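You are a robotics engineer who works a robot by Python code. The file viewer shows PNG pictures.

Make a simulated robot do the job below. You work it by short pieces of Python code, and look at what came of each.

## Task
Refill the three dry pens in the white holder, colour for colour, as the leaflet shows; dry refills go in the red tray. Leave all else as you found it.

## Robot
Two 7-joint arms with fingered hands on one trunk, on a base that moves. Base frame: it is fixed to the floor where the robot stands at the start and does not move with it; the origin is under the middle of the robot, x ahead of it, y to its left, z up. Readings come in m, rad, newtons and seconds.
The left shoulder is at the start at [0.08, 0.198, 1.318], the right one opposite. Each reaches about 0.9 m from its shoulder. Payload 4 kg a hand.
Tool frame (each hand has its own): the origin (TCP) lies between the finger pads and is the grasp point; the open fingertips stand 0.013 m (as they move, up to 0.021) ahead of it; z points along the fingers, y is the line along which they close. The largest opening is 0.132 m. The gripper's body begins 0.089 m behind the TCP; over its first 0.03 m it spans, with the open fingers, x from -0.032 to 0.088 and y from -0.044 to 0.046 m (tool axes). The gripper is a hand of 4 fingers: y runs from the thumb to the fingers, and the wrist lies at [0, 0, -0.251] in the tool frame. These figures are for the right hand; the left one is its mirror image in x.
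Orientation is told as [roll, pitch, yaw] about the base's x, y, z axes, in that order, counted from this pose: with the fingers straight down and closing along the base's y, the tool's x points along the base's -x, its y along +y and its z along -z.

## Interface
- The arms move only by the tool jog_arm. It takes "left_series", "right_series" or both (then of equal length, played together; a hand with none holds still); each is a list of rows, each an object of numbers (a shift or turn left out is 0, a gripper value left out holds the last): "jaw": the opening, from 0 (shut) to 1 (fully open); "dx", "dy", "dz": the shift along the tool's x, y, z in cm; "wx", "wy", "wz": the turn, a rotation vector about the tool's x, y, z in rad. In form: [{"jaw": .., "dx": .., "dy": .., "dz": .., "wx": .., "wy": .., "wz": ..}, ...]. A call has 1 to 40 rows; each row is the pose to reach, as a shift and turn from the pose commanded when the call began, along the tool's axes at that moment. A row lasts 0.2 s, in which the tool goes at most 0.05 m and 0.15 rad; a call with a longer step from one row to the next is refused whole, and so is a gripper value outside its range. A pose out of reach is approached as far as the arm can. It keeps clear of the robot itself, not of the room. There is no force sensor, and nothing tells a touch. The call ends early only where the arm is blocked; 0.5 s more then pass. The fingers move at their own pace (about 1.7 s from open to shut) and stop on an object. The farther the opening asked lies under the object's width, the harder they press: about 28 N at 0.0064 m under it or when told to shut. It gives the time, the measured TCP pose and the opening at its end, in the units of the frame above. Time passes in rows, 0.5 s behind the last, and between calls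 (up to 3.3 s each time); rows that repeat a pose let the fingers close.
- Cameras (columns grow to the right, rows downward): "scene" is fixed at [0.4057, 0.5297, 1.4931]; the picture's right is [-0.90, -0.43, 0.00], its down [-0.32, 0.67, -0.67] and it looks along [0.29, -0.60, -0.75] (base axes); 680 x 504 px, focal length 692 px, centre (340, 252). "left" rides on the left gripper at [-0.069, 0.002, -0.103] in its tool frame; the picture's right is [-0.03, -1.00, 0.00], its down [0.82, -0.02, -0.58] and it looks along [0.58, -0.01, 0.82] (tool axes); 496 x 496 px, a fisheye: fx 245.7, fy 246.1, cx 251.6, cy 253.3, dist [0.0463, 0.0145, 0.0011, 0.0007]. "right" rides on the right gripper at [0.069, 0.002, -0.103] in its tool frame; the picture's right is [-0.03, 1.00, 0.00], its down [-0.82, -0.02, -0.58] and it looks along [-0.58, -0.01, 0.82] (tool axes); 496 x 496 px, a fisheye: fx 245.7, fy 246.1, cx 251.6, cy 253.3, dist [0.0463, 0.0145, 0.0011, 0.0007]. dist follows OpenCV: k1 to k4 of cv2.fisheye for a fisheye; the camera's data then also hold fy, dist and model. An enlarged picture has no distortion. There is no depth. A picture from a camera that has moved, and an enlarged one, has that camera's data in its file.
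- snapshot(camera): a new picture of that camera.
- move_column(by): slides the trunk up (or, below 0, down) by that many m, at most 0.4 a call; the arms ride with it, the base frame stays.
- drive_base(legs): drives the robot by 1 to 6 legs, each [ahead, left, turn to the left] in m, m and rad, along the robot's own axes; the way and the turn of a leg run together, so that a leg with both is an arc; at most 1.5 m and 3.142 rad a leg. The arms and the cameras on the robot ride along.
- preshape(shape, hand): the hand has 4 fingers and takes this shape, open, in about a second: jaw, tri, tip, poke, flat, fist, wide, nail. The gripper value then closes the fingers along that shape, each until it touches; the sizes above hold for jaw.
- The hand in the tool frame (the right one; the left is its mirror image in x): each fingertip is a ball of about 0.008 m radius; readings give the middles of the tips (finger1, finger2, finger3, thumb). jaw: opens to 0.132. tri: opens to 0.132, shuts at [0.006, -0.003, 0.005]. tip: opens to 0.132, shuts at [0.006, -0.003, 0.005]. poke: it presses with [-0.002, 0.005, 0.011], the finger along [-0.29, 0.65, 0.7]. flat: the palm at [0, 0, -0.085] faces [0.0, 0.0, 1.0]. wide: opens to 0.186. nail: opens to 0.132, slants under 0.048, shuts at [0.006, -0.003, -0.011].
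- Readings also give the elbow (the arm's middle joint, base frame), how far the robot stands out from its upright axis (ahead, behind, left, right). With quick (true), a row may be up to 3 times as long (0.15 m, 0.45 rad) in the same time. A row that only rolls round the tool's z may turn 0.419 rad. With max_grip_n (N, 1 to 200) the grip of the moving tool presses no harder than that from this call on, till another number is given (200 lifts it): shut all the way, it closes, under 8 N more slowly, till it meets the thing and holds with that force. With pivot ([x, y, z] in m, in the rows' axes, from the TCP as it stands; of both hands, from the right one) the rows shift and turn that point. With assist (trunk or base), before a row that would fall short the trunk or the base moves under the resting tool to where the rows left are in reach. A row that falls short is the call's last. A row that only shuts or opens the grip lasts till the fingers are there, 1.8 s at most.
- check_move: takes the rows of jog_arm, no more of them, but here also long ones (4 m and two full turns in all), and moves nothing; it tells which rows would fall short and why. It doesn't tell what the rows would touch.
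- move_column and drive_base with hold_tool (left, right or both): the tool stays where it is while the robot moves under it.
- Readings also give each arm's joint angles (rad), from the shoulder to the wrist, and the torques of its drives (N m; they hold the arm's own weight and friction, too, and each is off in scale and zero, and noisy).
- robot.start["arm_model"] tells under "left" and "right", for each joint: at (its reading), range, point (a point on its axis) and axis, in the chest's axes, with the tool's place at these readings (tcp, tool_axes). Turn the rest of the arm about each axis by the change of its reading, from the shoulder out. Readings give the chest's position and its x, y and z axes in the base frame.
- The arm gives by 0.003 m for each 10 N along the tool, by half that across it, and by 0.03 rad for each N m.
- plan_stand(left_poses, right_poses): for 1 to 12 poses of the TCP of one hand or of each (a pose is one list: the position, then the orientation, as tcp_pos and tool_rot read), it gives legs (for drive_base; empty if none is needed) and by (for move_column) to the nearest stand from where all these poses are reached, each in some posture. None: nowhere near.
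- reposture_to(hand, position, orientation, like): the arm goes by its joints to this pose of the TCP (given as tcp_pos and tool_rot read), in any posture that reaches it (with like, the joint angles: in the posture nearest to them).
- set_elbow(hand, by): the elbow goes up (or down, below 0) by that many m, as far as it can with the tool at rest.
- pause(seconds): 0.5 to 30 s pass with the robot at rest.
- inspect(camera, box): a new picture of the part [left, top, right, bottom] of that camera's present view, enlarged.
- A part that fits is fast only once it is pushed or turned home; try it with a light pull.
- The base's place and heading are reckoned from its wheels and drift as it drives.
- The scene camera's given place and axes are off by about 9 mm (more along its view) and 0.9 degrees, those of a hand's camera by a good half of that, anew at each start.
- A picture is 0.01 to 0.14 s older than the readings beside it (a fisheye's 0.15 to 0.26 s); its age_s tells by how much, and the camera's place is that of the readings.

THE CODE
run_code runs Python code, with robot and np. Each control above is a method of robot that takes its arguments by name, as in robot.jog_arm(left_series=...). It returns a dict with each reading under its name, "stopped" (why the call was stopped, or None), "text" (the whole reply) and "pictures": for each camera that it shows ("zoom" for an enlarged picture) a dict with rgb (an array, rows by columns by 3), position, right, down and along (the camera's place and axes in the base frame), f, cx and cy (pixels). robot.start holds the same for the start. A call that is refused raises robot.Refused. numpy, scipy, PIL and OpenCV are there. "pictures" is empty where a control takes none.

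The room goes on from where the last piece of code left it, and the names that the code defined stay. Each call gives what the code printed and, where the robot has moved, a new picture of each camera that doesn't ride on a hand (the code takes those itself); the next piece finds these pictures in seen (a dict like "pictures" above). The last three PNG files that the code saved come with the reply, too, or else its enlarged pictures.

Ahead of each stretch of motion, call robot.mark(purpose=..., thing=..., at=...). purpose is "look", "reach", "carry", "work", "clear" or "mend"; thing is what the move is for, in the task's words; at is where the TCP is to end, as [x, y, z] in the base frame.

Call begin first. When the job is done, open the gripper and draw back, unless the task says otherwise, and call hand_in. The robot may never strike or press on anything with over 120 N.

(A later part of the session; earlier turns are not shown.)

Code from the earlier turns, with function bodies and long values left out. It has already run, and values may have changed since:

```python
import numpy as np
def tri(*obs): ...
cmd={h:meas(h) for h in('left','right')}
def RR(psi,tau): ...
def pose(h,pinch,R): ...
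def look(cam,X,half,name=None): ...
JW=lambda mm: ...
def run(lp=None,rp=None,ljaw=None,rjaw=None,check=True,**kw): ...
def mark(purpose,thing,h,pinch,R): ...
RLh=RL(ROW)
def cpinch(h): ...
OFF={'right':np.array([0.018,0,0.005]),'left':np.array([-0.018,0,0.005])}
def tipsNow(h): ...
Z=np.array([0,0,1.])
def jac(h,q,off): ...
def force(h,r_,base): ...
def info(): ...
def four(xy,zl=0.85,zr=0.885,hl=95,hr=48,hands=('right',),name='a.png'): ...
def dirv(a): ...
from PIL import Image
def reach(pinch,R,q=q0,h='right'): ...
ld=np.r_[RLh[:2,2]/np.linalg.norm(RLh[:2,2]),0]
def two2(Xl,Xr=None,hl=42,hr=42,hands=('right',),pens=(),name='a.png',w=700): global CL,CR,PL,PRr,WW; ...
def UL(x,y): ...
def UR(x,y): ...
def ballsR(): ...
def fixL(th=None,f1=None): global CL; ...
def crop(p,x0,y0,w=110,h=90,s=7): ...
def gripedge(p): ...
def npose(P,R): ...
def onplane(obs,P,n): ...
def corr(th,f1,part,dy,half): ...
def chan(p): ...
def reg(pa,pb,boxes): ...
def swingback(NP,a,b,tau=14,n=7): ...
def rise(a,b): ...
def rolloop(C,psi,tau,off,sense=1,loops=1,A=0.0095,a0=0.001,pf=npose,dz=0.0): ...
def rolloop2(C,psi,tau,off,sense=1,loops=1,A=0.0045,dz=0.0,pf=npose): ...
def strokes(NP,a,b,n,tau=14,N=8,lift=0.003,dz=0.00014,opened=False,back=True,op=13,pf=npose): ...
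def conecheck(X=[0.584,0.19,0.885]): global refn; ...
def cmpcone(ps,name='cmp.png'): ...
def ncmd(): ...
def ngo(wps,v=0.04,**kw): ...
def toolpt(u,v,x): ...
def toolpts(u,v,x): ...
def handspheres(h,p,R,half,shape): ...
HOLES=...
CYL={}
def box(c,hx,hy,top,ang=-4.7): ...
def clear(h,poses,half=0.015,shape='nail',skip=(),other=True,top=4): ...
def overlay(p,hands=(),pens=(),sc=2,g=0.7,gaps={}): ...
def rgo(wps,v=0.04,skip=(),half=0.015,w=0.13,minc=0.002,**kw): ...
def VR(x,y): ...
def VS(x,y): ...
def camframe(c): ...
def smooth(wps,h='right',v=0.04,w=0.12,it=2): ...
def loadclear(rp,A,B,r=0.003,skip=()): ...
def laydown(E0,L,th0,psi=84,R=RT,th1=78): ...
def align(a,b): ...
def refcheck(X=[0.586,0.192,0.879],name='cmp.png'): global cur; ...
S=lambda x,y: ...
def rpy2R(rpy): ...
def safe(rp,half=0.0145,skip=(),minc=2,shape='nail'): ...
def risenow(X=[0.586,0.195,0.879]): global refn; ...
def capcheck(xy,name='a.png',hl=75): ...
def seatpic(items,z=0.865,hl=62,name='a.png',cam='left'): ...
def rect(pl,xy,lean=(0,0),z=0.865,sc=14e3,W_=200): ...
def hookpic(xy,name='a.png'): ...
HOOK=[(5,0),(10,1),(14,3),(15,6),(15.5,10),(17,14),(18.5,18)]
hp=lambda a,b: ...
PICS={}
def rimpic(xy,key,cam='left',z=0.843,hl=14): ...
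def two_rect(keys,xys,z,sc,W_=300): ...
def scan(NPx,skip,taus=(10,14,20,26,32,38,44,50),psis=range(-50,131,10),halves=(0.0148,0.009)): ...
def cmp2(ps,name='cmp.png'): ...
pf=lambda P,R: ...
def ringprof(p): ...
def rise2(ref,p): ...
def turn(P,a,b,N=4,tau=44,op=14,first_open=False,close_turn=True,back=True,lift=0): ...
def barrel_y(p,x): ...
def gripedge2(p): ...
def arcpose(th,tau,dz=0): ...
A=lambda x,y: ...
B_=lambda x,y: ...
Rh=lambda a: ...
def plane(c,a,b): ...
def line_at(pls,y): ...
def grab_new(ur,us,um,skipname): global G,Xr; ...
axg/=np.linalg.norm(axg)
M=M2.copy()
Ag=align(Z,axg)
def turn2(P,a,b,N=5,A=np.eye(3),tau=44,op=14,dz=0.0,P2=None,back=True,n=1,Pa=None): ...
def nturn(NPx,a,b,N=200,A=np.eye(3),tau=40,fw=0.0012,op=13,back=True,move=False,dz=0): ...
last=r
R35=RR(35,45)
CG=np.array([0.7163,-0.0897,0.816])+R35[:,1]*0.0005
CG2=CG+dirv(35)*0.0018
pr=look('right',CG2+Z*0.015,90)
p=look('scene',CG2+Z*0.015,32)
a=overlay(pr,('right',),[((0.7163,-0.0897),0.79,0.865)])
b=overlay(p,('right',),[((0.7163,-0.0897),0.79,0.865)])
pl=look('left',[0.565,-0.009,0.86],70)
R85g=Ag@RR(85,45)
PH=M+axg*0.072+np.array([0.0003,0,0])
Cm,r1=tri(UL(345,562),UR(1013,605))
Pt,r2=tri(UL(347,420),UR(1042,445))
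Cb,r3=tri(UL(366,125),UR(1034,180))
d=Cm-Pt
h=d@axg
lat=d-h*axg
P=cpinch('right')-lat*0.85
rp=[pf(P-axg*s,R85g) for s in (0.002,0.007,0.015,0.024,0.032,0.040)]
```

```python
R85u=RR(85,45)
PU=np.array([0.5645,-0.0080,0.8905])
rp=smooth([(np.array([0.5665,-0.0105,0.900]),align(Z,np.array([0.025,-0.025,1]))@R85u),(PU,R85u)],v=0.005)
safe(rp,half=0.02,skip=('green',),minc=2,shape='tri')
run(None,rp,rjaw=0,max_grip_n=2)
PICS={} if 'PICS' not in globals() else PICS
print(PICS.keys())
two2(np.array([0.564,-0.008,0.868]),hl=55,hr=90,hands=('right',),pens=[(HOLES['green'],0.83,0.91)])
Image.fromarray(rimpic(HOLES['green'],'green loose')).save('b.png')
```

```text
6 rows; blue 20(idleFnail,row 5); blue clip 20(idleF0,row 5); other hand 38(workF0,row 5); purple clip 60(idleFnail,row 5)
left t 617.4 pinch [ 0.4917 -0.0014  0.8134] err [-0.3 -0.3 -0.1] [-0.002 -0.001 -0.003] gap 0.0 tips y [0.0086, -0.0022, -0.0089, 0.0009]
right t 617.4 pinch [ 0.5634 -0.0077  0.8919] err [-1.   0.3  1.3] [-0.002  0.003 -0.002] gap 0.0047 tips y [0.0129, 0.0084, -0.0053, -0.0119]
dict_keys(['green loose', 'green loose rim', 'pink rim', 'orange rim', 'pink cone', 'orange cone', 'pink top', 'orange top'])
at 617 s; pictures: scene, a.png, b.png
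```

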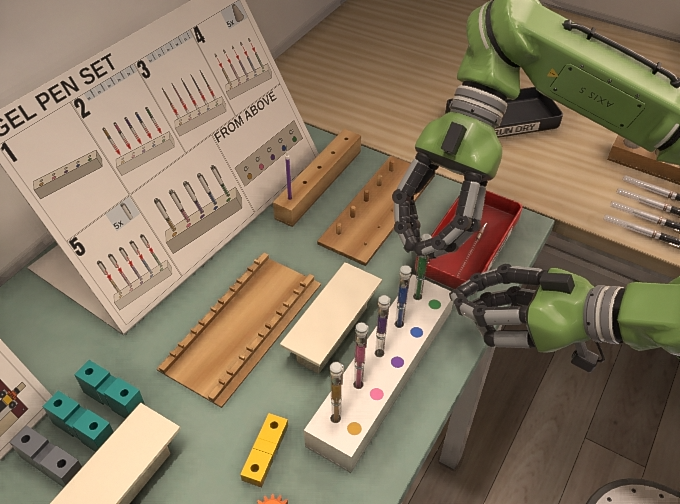

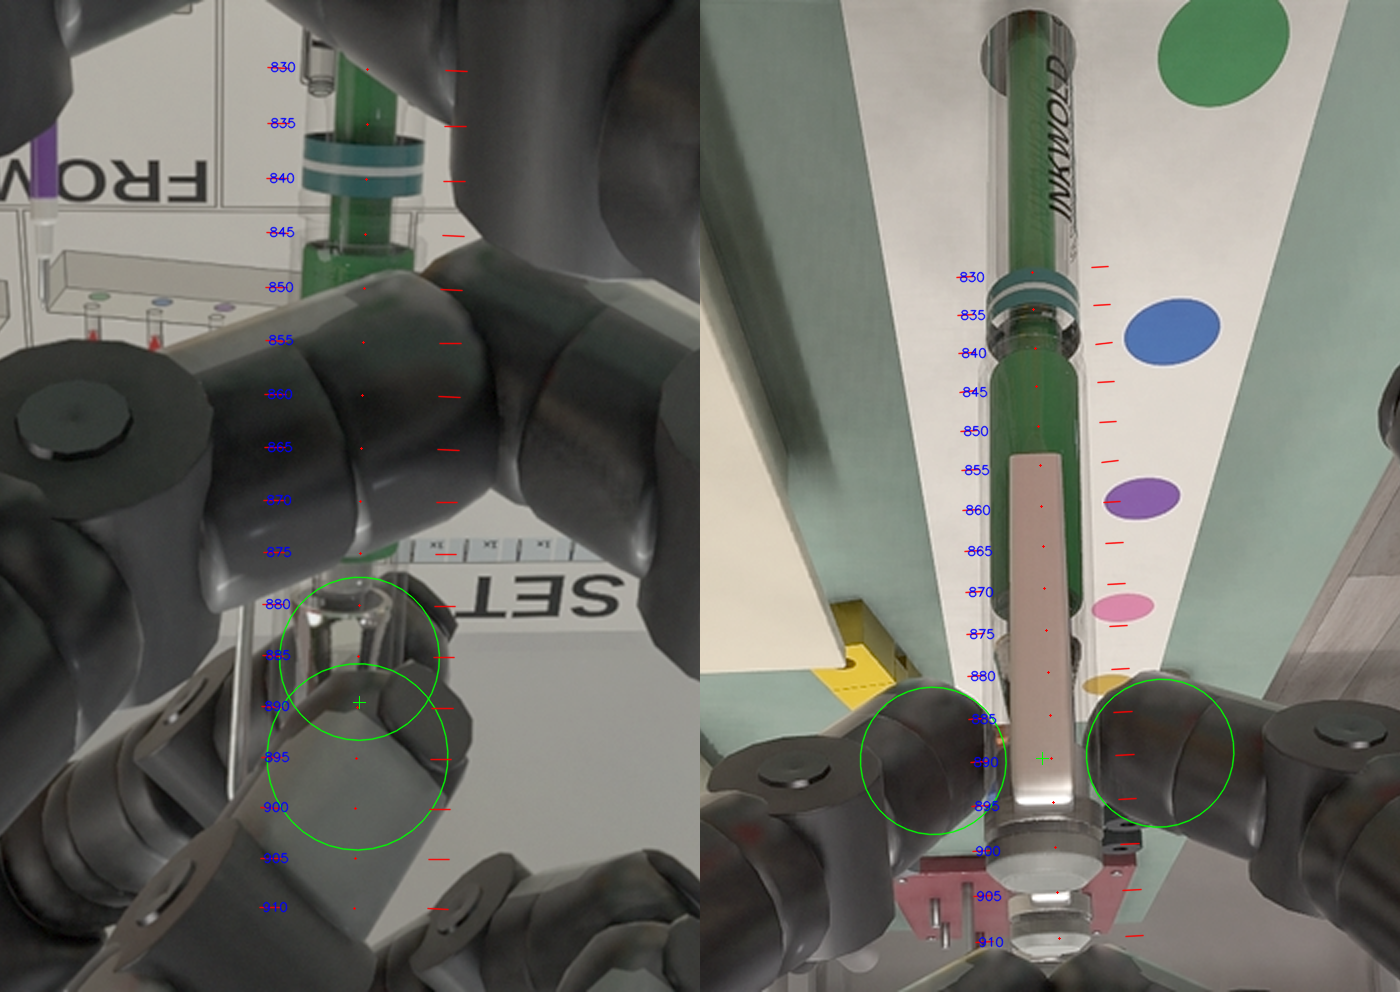

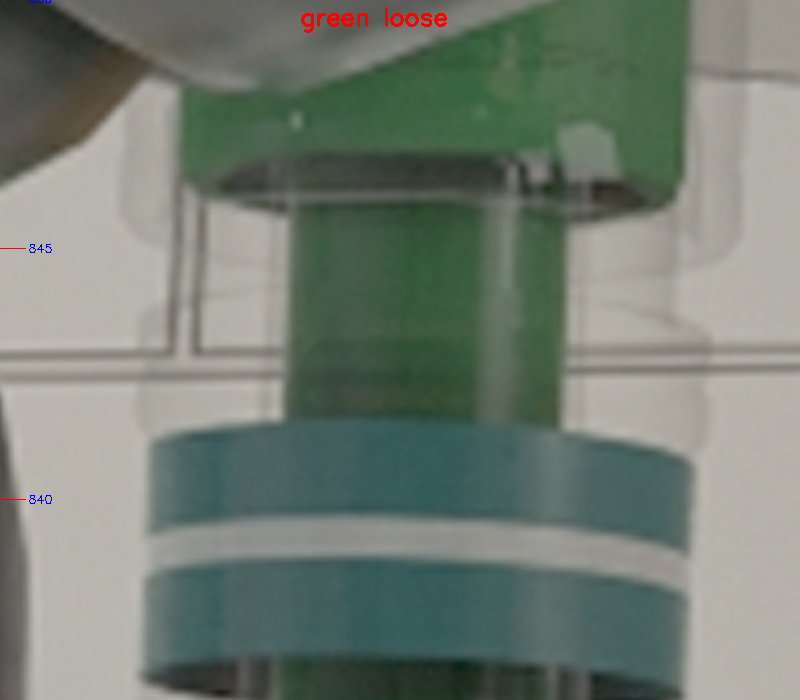

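```python
PT=np.array([0.5647,-0.0085,0.9185])
mark('work','green pen cap','right',PT-Z*0.02,R85u)
rp=[pf(PU,R85u),pf(PU+Z*0.008,R85u),pf(PU+Z*0.02,R85u),pf(PT,R85u),pf(PT,R85u)]
run(None,rp,rjaw=[JW(20)]*4+[0],max_grip_n=30)
BR=np.array(last['right_joint torques'])
two2(np.array([0.564,-0.008,0.905]),hl=30,hr=55,hands=('right',),pens=[(HOLES['green'],0.89,0.92)])
```

```text
left t 620.7 pinch [ 0.4916 -0.0014  0.8135] err [-0.4 -0.3 -0. ] [-0.002 -0.001 -0.003] gap 0.0 tips y [0.0086, -0.0022, -0.0089, 0.0009]
right t 620.7 pinch [ 0.5631 -0.0064  0.9196] err [-1.5  2.1  1. ] [-0.002  0.003 -0.002] gap 0.0001 tips y [0.0048, 0.0053, -0.0039, -0.0036]
at 621 s; pictures: scene, a.png
```

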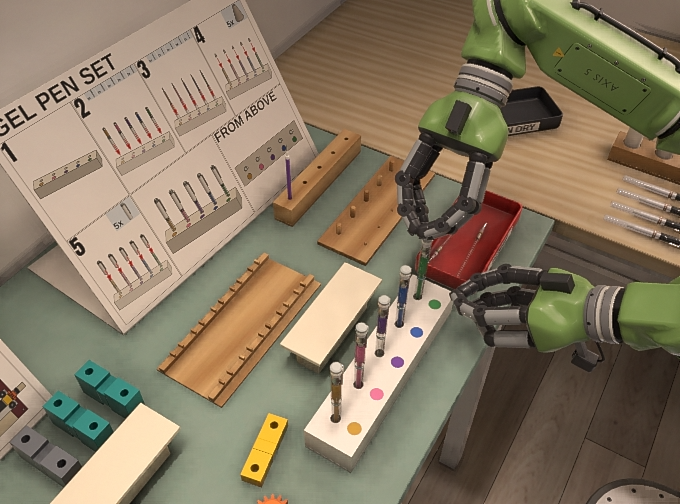

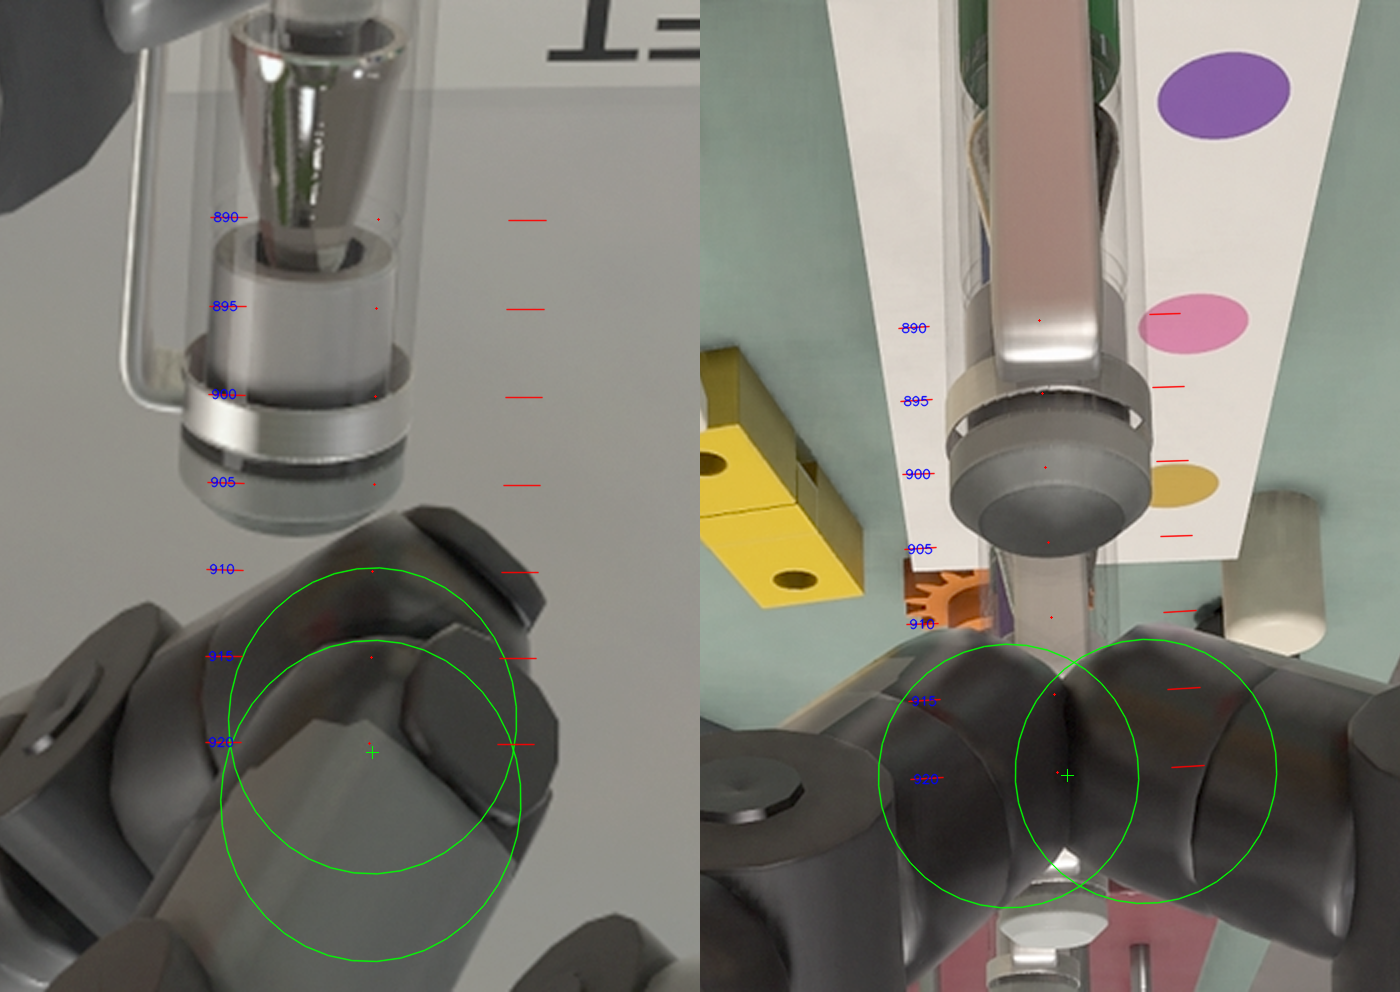

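```python
PT2=PT+np.array([0.0002,-0.0047,0])
rp=[pf(PT2-Z*s,R85u) for s in (0.002,0.006,0.010,0.015,0.020,0.020)]
safe(rp,half=0.008,skip=('green',),minc=2,shape='tri')
run(None,rp,rjaw=0,max_grip_n=30)
info()
two2(np.array([0.564,-0.008,0.905]),hl=30,hr=55,hands=('right',),pens=[(HOLES['green'],0.89,0.92)])
Image.fromarray(np.hstack([rect(PICS['green loose'],HOLES['green'],z=0.843,sc=50e3,W_=400)[250:950],rimpic(HOLES['green'],'green pressed')])).save('b.png')
```

```text
6 rows; blue clip 23(idleFnail,row 4); blue 23(idleFnail,row 4); other hand 51(workF0,row 4); purple clip 65(idleFnail,row 4)
left t 622.2 pinch [ 0.4916 -0.0005  0.8154] err [-0.4  0.6  1.9] [-0.001 -0.001  0.   ] gap 0.0 tips y [0.0086, -0.0022, -0.0089, 0.0009]
right t 622.2 pinch [ 0.5666 -0.0132  0.911 ] err [ 1.6 -0.1 12.5] [ 0.002 -0.011 -0.003] gap 0.0001 tips y [0.0037, 0.0053, -0.0039, -0.0045]
tips [ 8.6  6.6 -2.2  0.9 -8.9  7.4  0.9  0.7] [ 3.7  2.7  5.3  3.5 -3.9  3.5 -4.5  5.2]
F L [-5.6  1.4  3. ] R [  3.    1.5 -25.2]
[ 0.4911 -0.0006  0.8168] [ 0.5661 -0.0139  0.911 ]
at 622 s; pictures: scene, a.png, b.png
```

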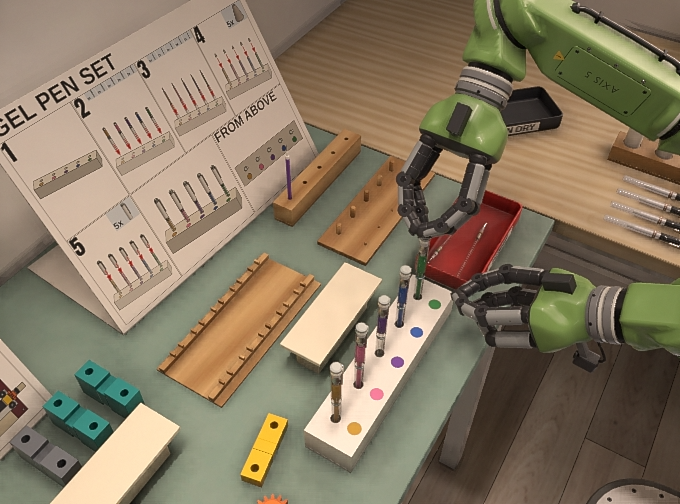

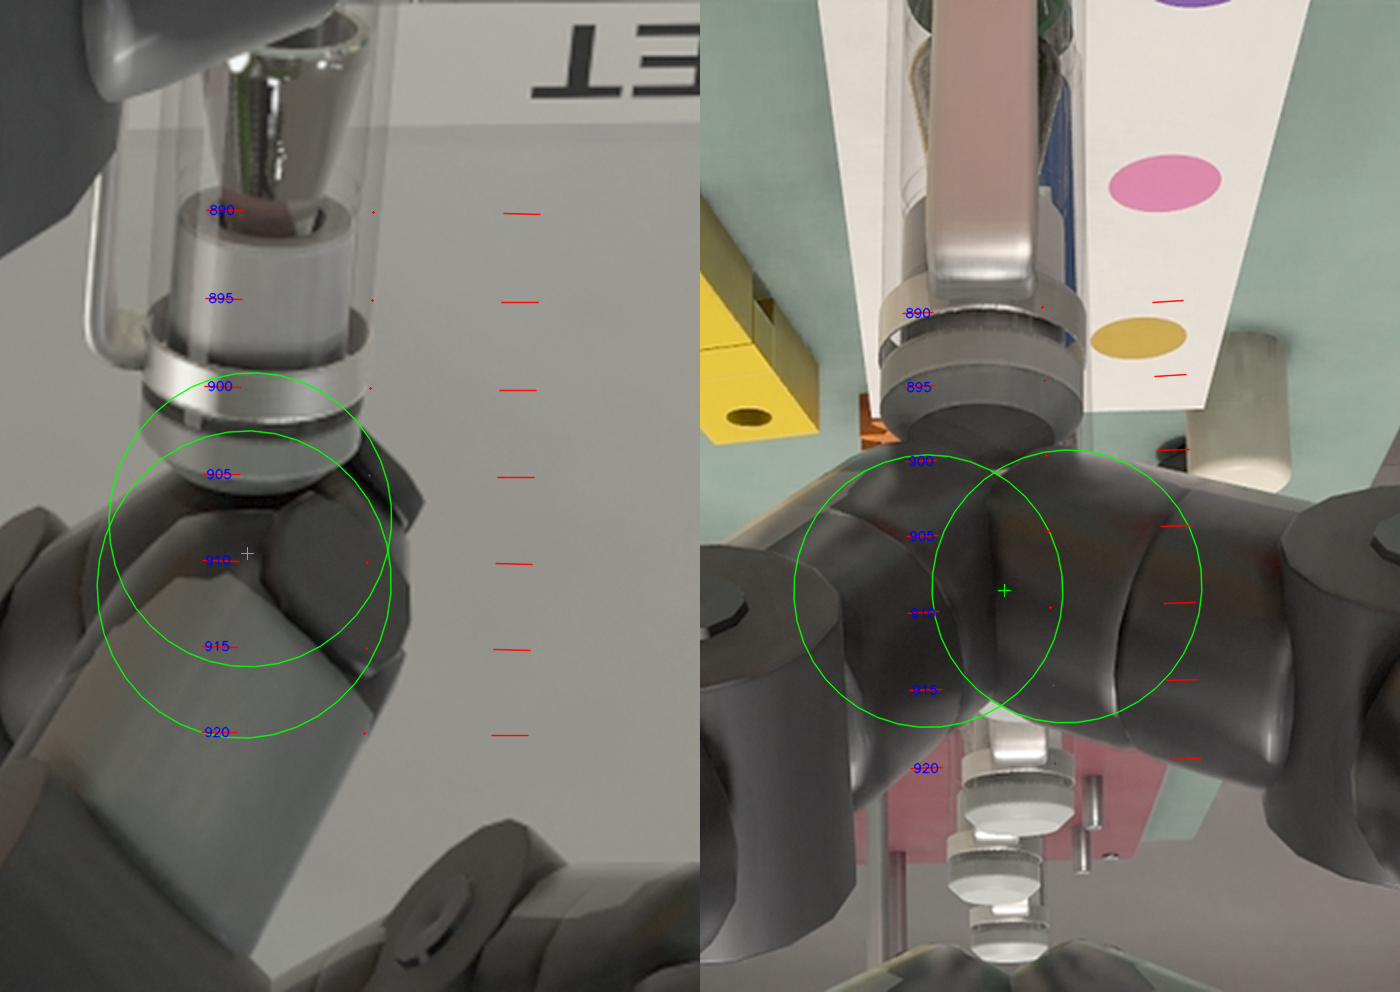

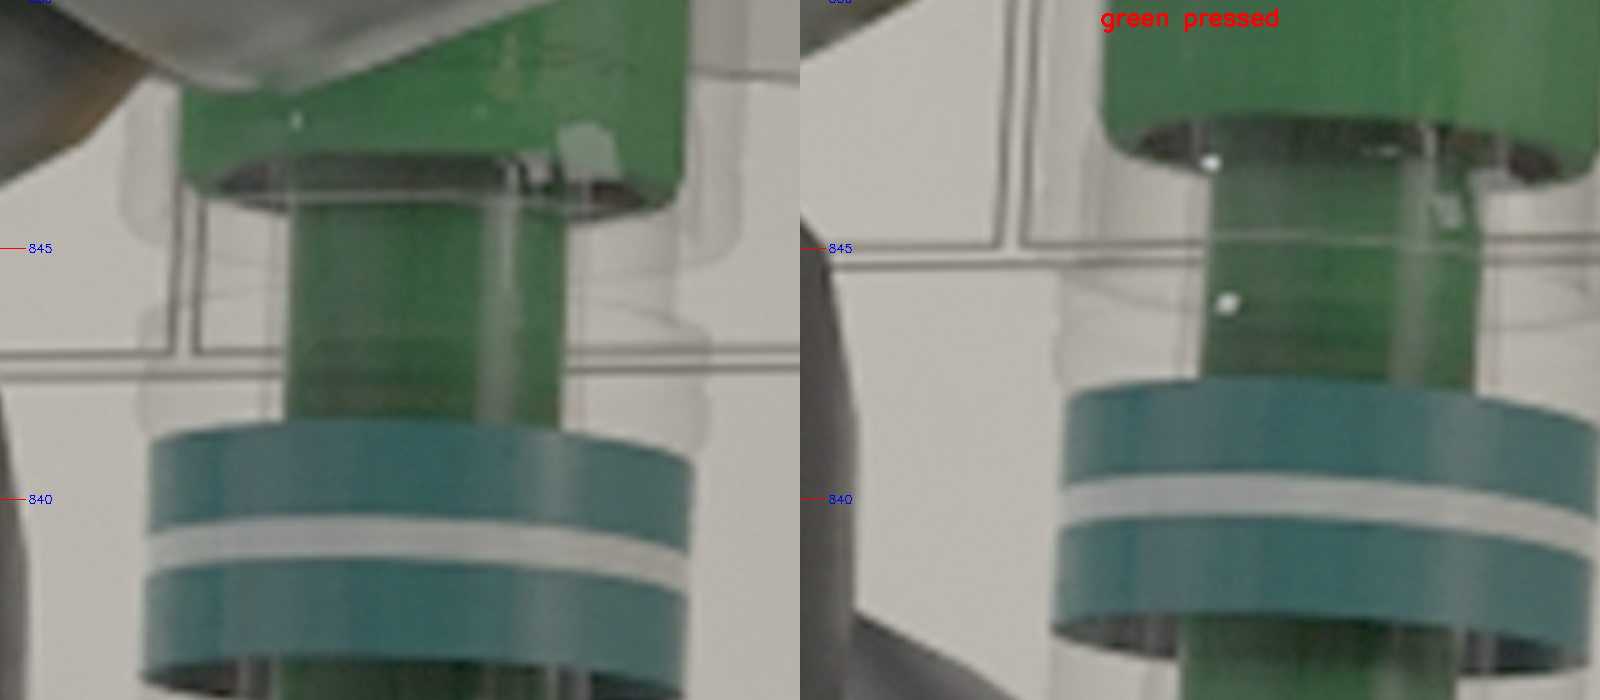

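```python
c0=cpinch('right')
wp=[(c0+np.array([-0.0005,0.0015,0.004]),R85u),(c0+np.array([-0.0012,0.0045,0.0075]),R85u),(c0+np.array([-0.0015,0.0065,0.0105]),R85u),(c0+np.array([-0.0015,0.0065,0.015]),R85u),(c0+np.array([-0.0015,0.0065,0.030]),R85u)]
rp=[pf(*w) for w in wp]
mark('clear','green pen','right',wp[-1][0],R85u)
run(None,rp,rjaw=0,max_grip_n=30)
two2(np.array([0.564,-0.008,0.868]),hl=55,hr=70,hands=(),pens=[(HOLES['green'],0.83,0.91)])
Image.fromarray(np.hstack([rimpic(HOLES['green'],'green rim'),rect(PICS['pink rim'],HOLES['pink'],z=0.843,sc=50e3,W_=400)[250:950]])).save('b.png')
print(hookpic.__code__.co_filename,two2.__code__.co_filename)
```

```text
left t 623.8 pinch [ 0.4922 -0.0012  0.8143] err [ 0.2 -0.1  0.8] [-0.     0.001  0.001] gap 0.0 tips y [0.0086, -0.0022, -0.0089, 0.0009]
right t 623.8 pinch [ 0.5632 -0.0072  0.9306] err [-0.1 -0.5  2. ] [-0.002  0.003 -0.003] gap 0.0001 tips y [0.0053, 0.0053, -0.0039, -0.0041]
code214 code84
at 624 s; pictures: scene, a.png, b.png
```

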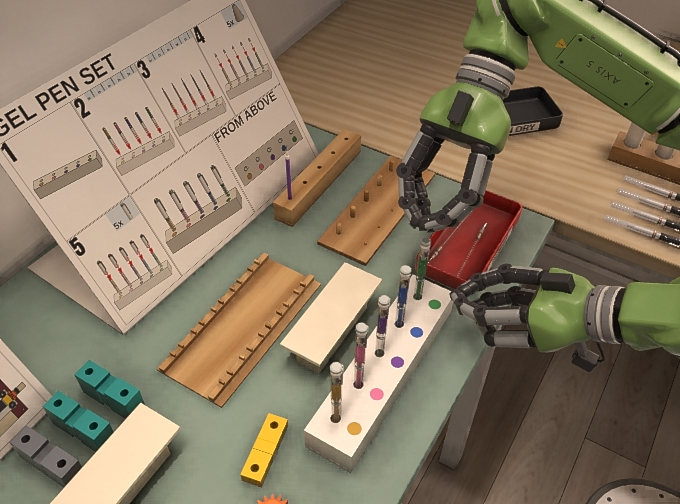

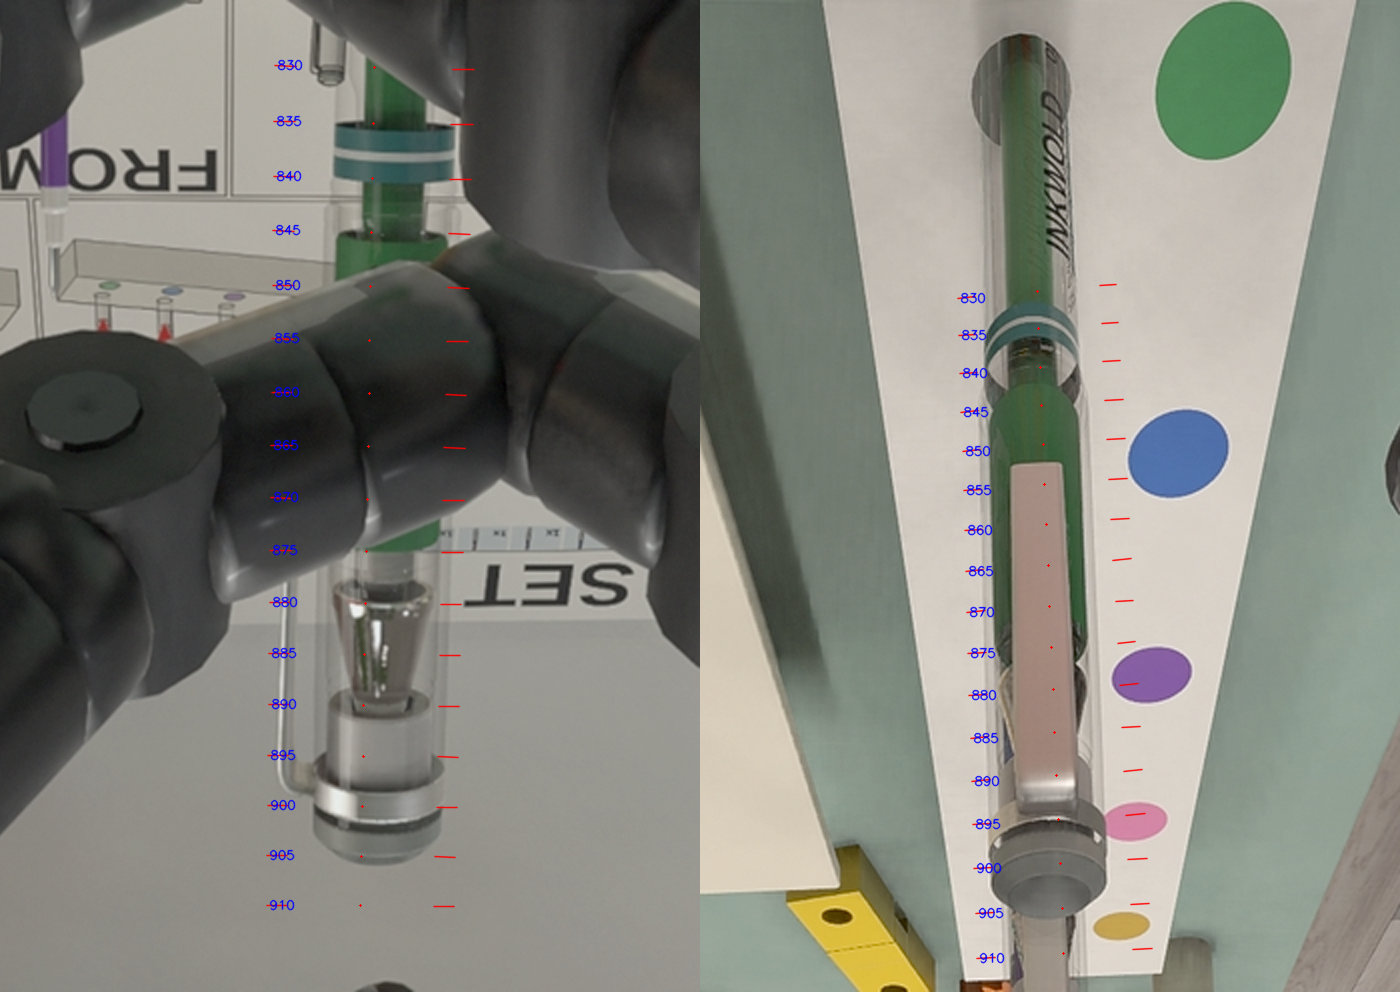

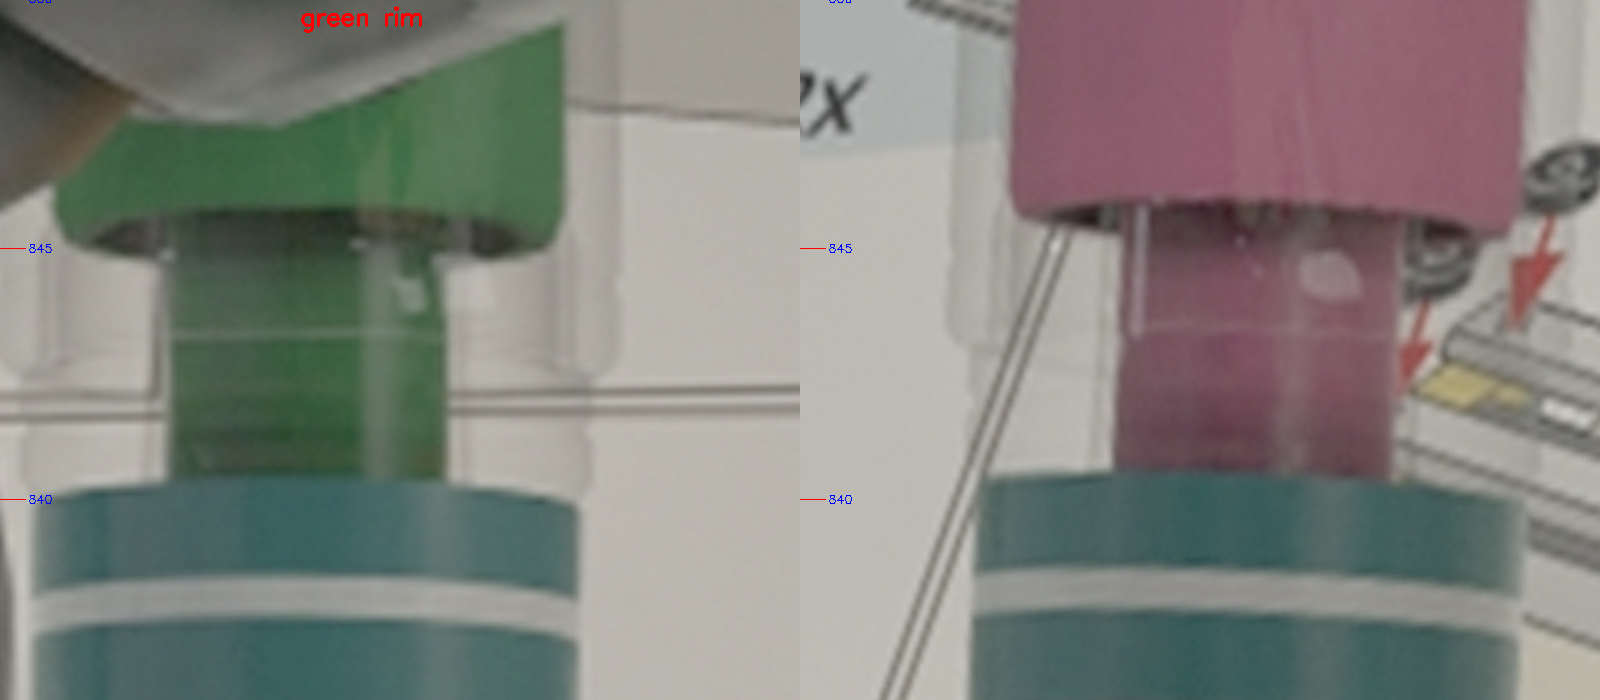

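```python
px=np.array(HOLES['purple']);R85=RR(85,24)
CYL['green']=((0.5641,-0.006),0.0065,0.76,0.9026)
H0=np.r_[px,0.8490]-dirv(85)*0.0155
Lw=np.r_[px,0.8135]-ld*0.076
Pr=cpinch('right');L0=cpinch('left')
rp=smooth([(np.array([0.567,0.03,0.945]),RR(85,32)),(np.r_[H0[:2],0.94],R85),(np.r_[H0[:2],0.912],R85)],v=0.03)
lp=smooth([(L0+(Lw-L0)*0.2-ld*0.004,RLh),(Lw,RLh)],h='left',v=0.02)
c0=cmd['left'];cmd['left']=lp[-1]
print(clear('right',[pose('right',np.r_[H0[:2],z],R85) for z in (0.9,0.88,0.86,0.849)],0.019,shape='tri',skip=('purple',)))
print(clear('right',[pose('right',H0+dirv(85)*a/1000+Z*b/1000,R85) for a,b in [(0,0)]+HOOK],0.006,shape='tri',skip=('purple',)))
cmd['left']=c0
safe(rp,half=0.019,shape='tri',skip=('purple',));print('left',clear('left',lp,0.006,shape='tri',other=False))
mark('reach','purple pen cap','right',H0,R85)
run(lp,rp,rjaw=[0]+[JW(22)]*(len(rp)-1))
two2([*px,0.875],[*px,0.875],hl=62,hr=85,hands=('right',),pens=[(px,0.84,0.905)],name='a.png')
p=look('scene',[*px,0.86],32);Image.fromarray(overlay(p,(),[(px,0.80,0.91)])[:992,330:1030]).save('b.png')
```

```text
other hand 11(workF0,row 3); pink clip 21(idleF0,row 1); green 21(cam,row 3); green clip 23(cam,row 3)
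pink clip -2(idleF0,row 7); pink 1(idleF0,row 7); blue 20(workT0,row 0); green 20(cam,row 1)
6 rows; green 24(workTnail,row 0); blue 26(workT0,row 5); pink 30(idleFnail,row 5); pink clip 30(idleFnail,row 5)
left holder 24(workTnail,row 0); green 41(idleFnail,row 0); purple 43(idleTnail,row 5); blue 43(idleTnail,row 2)
left t 626.2 pinch [0.4963 0.1002 0.8138] err [0.  1.  0.3] [-0.001  0.001 -0.001] gap 0.0 tips y [0.0086, -0.0022, -0.0089, 0.0009]
right t 626.2 pinch [0.5689 0.0771 0.9113] err [-1.8 -0.4 -0.7] [ 0.    -0.     0.002] gap 0.0214 tips y [0.0189, 0.0194, -0.0185, -0.0185]
at 626 s; pictures: scene, a.png, b.png
```

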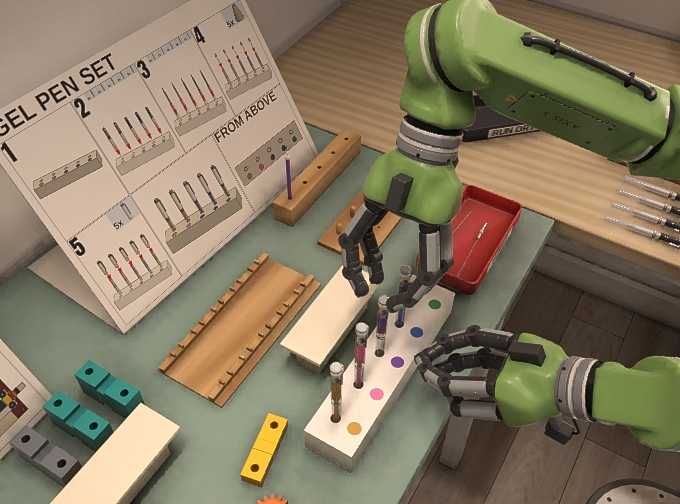

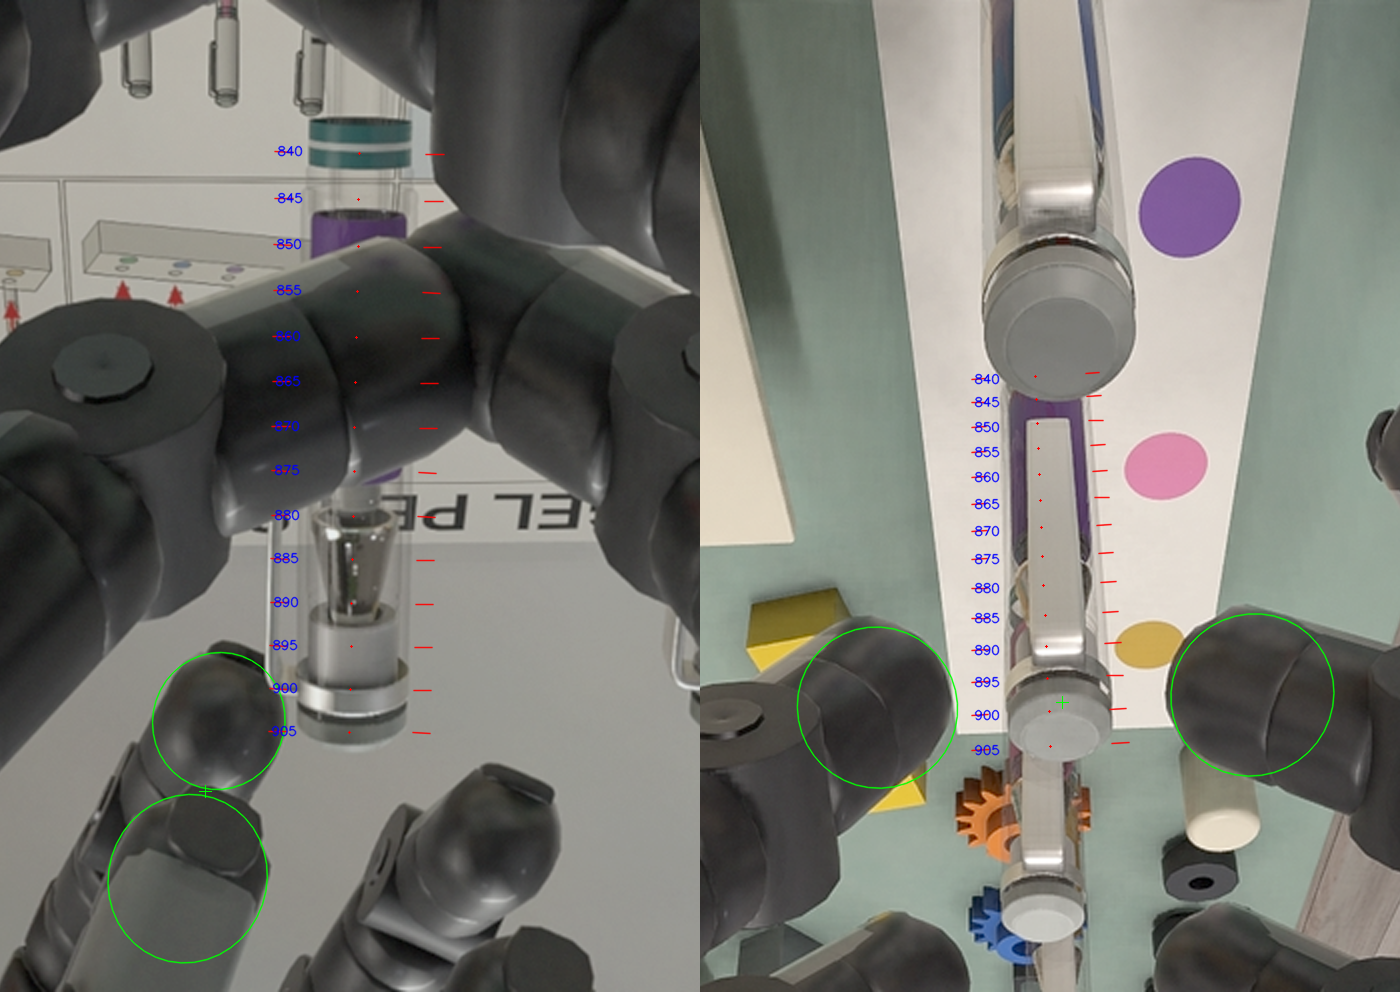

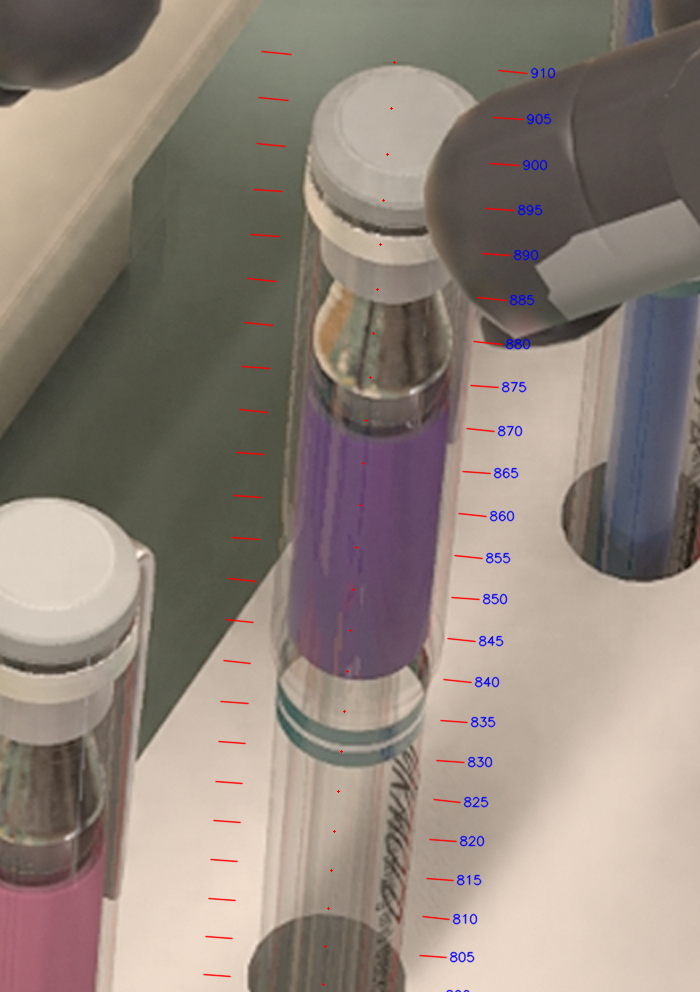

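```python
pk=np.array(HOLES['pink'])
pl=look('left',[*pk,0.87],45);a=overlay(pl,(),[(pk,0.83,0.905)])
p=look('scene',[*pk,0.86],36);b=overlay(p,(),[(pk,0.80,0.91)])
Image.fromarray(np.hstack([a[:,146:846],b[:992,330:1030]])).save('a.png')
purple_home=rimpic(px,'purple home')
PICS['purple top']=look('left',[*px,0.885],24)
```

```text
at 626 s; pictures: a.png
```

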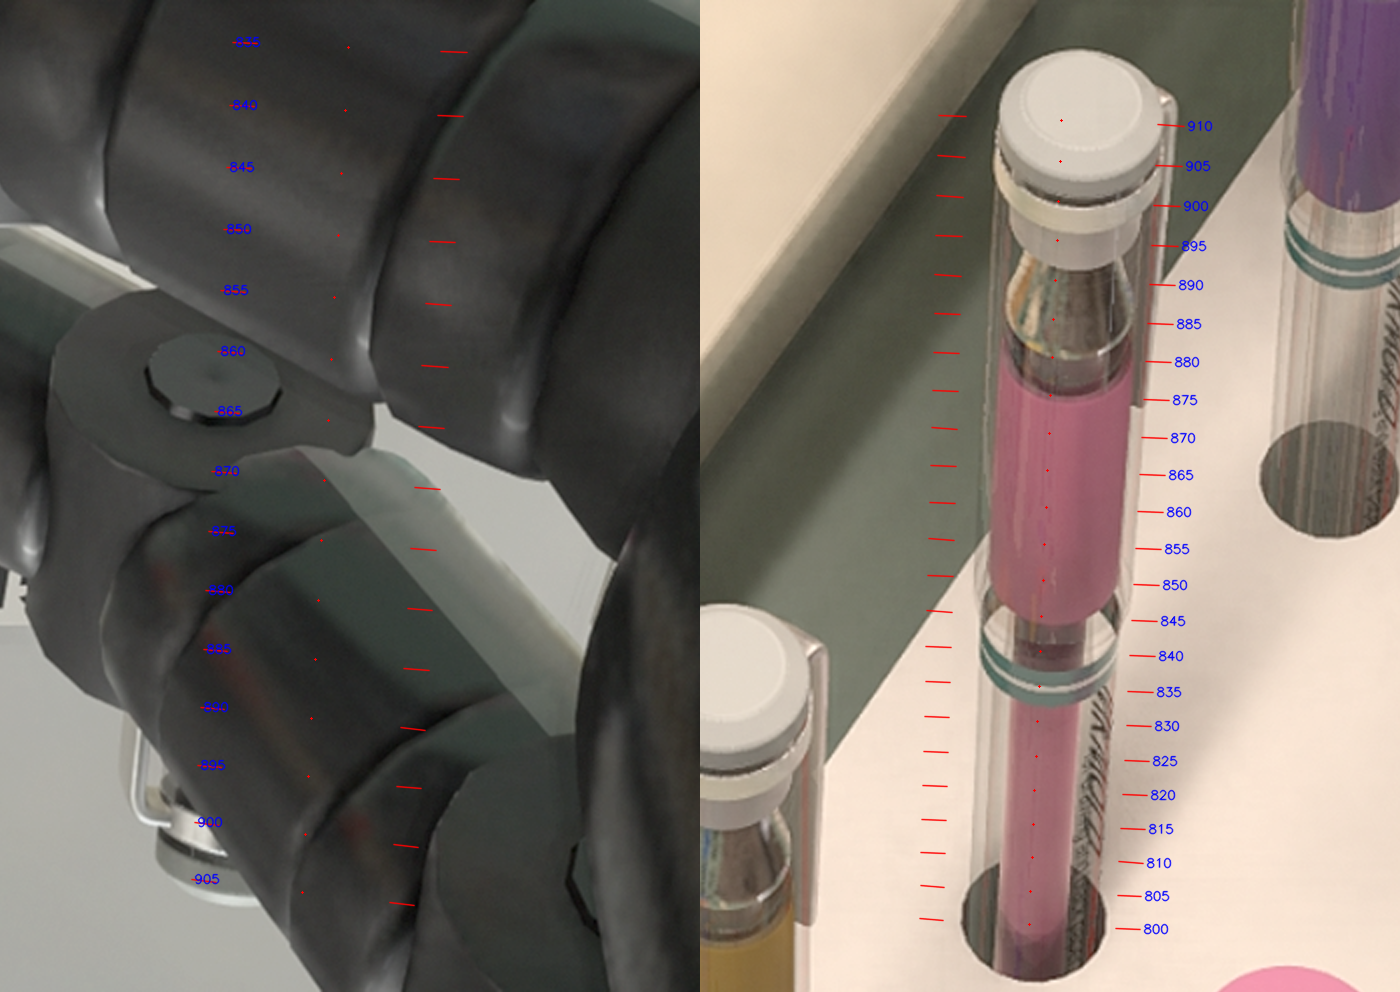

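```python
CYL['pink']=((0.5761,0.1385),0.0065,0.76,0.9026);CYL['pink clip']=((0.5755,0.1315),0.003,0.86,0.9)
H0=np.r_[cpinch('right')[:2],0.8490]+np.array([0.0003,0,0])
rp=[pose('right',np.r_[H0[:2],z],R85) for z in (0.897,0.877,0.860,0.851,0.849)]+[pose('right',H0,R85)]
safe(rp,half=0.019,shape='tri',skip=('purple',))
run(None,rp,rjaw=[JW(22)]*5+[0],max_grip_n=200)
BR=np.array(last['right_joint torques'])
hookpic(px);info()
```

```text
6 rows; other hand 12(workF0,row 4); pink clip 17(idleF0,row 1); pink 19(idleF0,row 1); green 21(cam,row 4)
left t 628.8 pinch [0.4963 0.1002 0.8137] err [0.  1.  0.2] [-0.001  0.001 -0.001] gap 0.0 tips y [0.0086, -0.0022, -0.0089, 0.0009]
right t 628.8 pinch [0.5705 0.0797 0.8495] err [-0.5  2.2  0.5] [0.    0.002 0.003] gap 0.0 tips y [0.0084, 0.006, -0.0057, -0.0058]
tips [ 8.6  6.6 -2.2  0.9 -8.9  7.4  0.9  0.7] [ 8.4  5.2  6.   5.4 -5.7  6.4 -5.8  6.2]
F L [-8.5 -0.4  3.7] R [0. 0. 0.]
[0.4962 0.1002 0.8144] [0.5709 0.0791 0.8489]
at 629 s; pictures: scene, a.png
```

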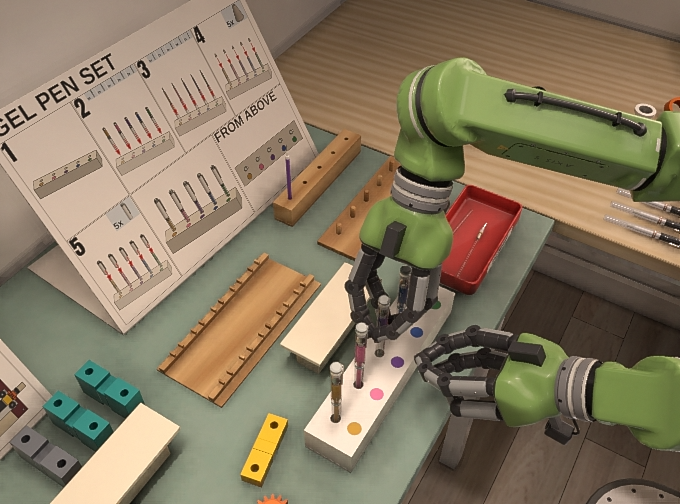

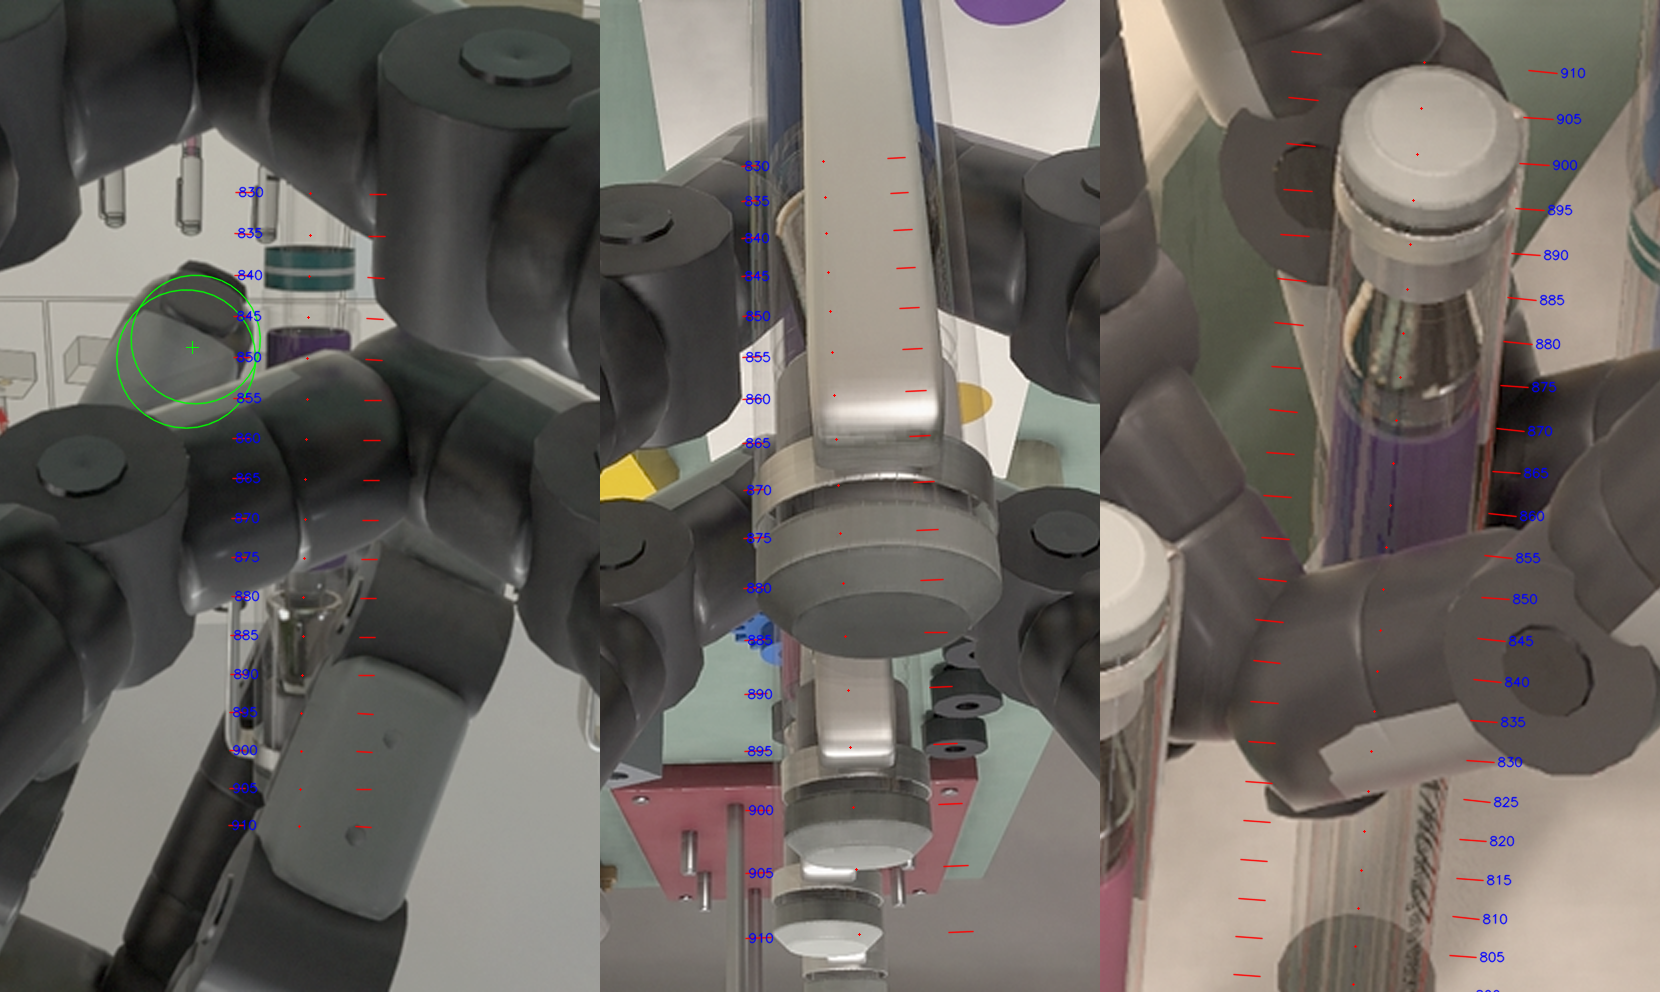

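```python
mark('work','purple pen cap: lift it off its catch by the clip','right',H0+dirv(85)*0.0185+Z*0.018,R85)
run(None,[pose('right',H0+dirv(85)*a/1000+Z*b/1000,R85) for a,b in HOOK],rjaw=0)
hookpic(px);info()
Image.fromarray(np.hstack([purple_home,rimpic(px+[0,0.004],'purple hooked')])).save('b.png')
```

```text
left t 631.0 pinch [0.4962 0.098  0.8152] err [-0.1 -1.2  1.7] [ 0.     0.001 -0.001] gap 0.0 tips y [0.0086, -0.0022, -0.0089, 0.0009]
right t 631.0 pinch [0.5716 0.089  0.8636] err [-0.8 -6.8 -3.6] [-0.015  0.009 -0.001] gap 0.0 tips y [0.0062, 0.005, -0.0036, -0.0006]
tips [ 8.6  6.6 -2.2  0.9 -8.9  7.4  0.9  0.7] [ 6.2  3.2  5.   4.7 -3.6  5.  -0.6  2.8]
F L [-8.8 -0.5  3.7] R [ 0.6 14.7  6.5]
[0.4954 0.0979 0.8133] [0.5719 0.0887 0.8636]
at 631 s; pictures: scene, a.png, b.png
```

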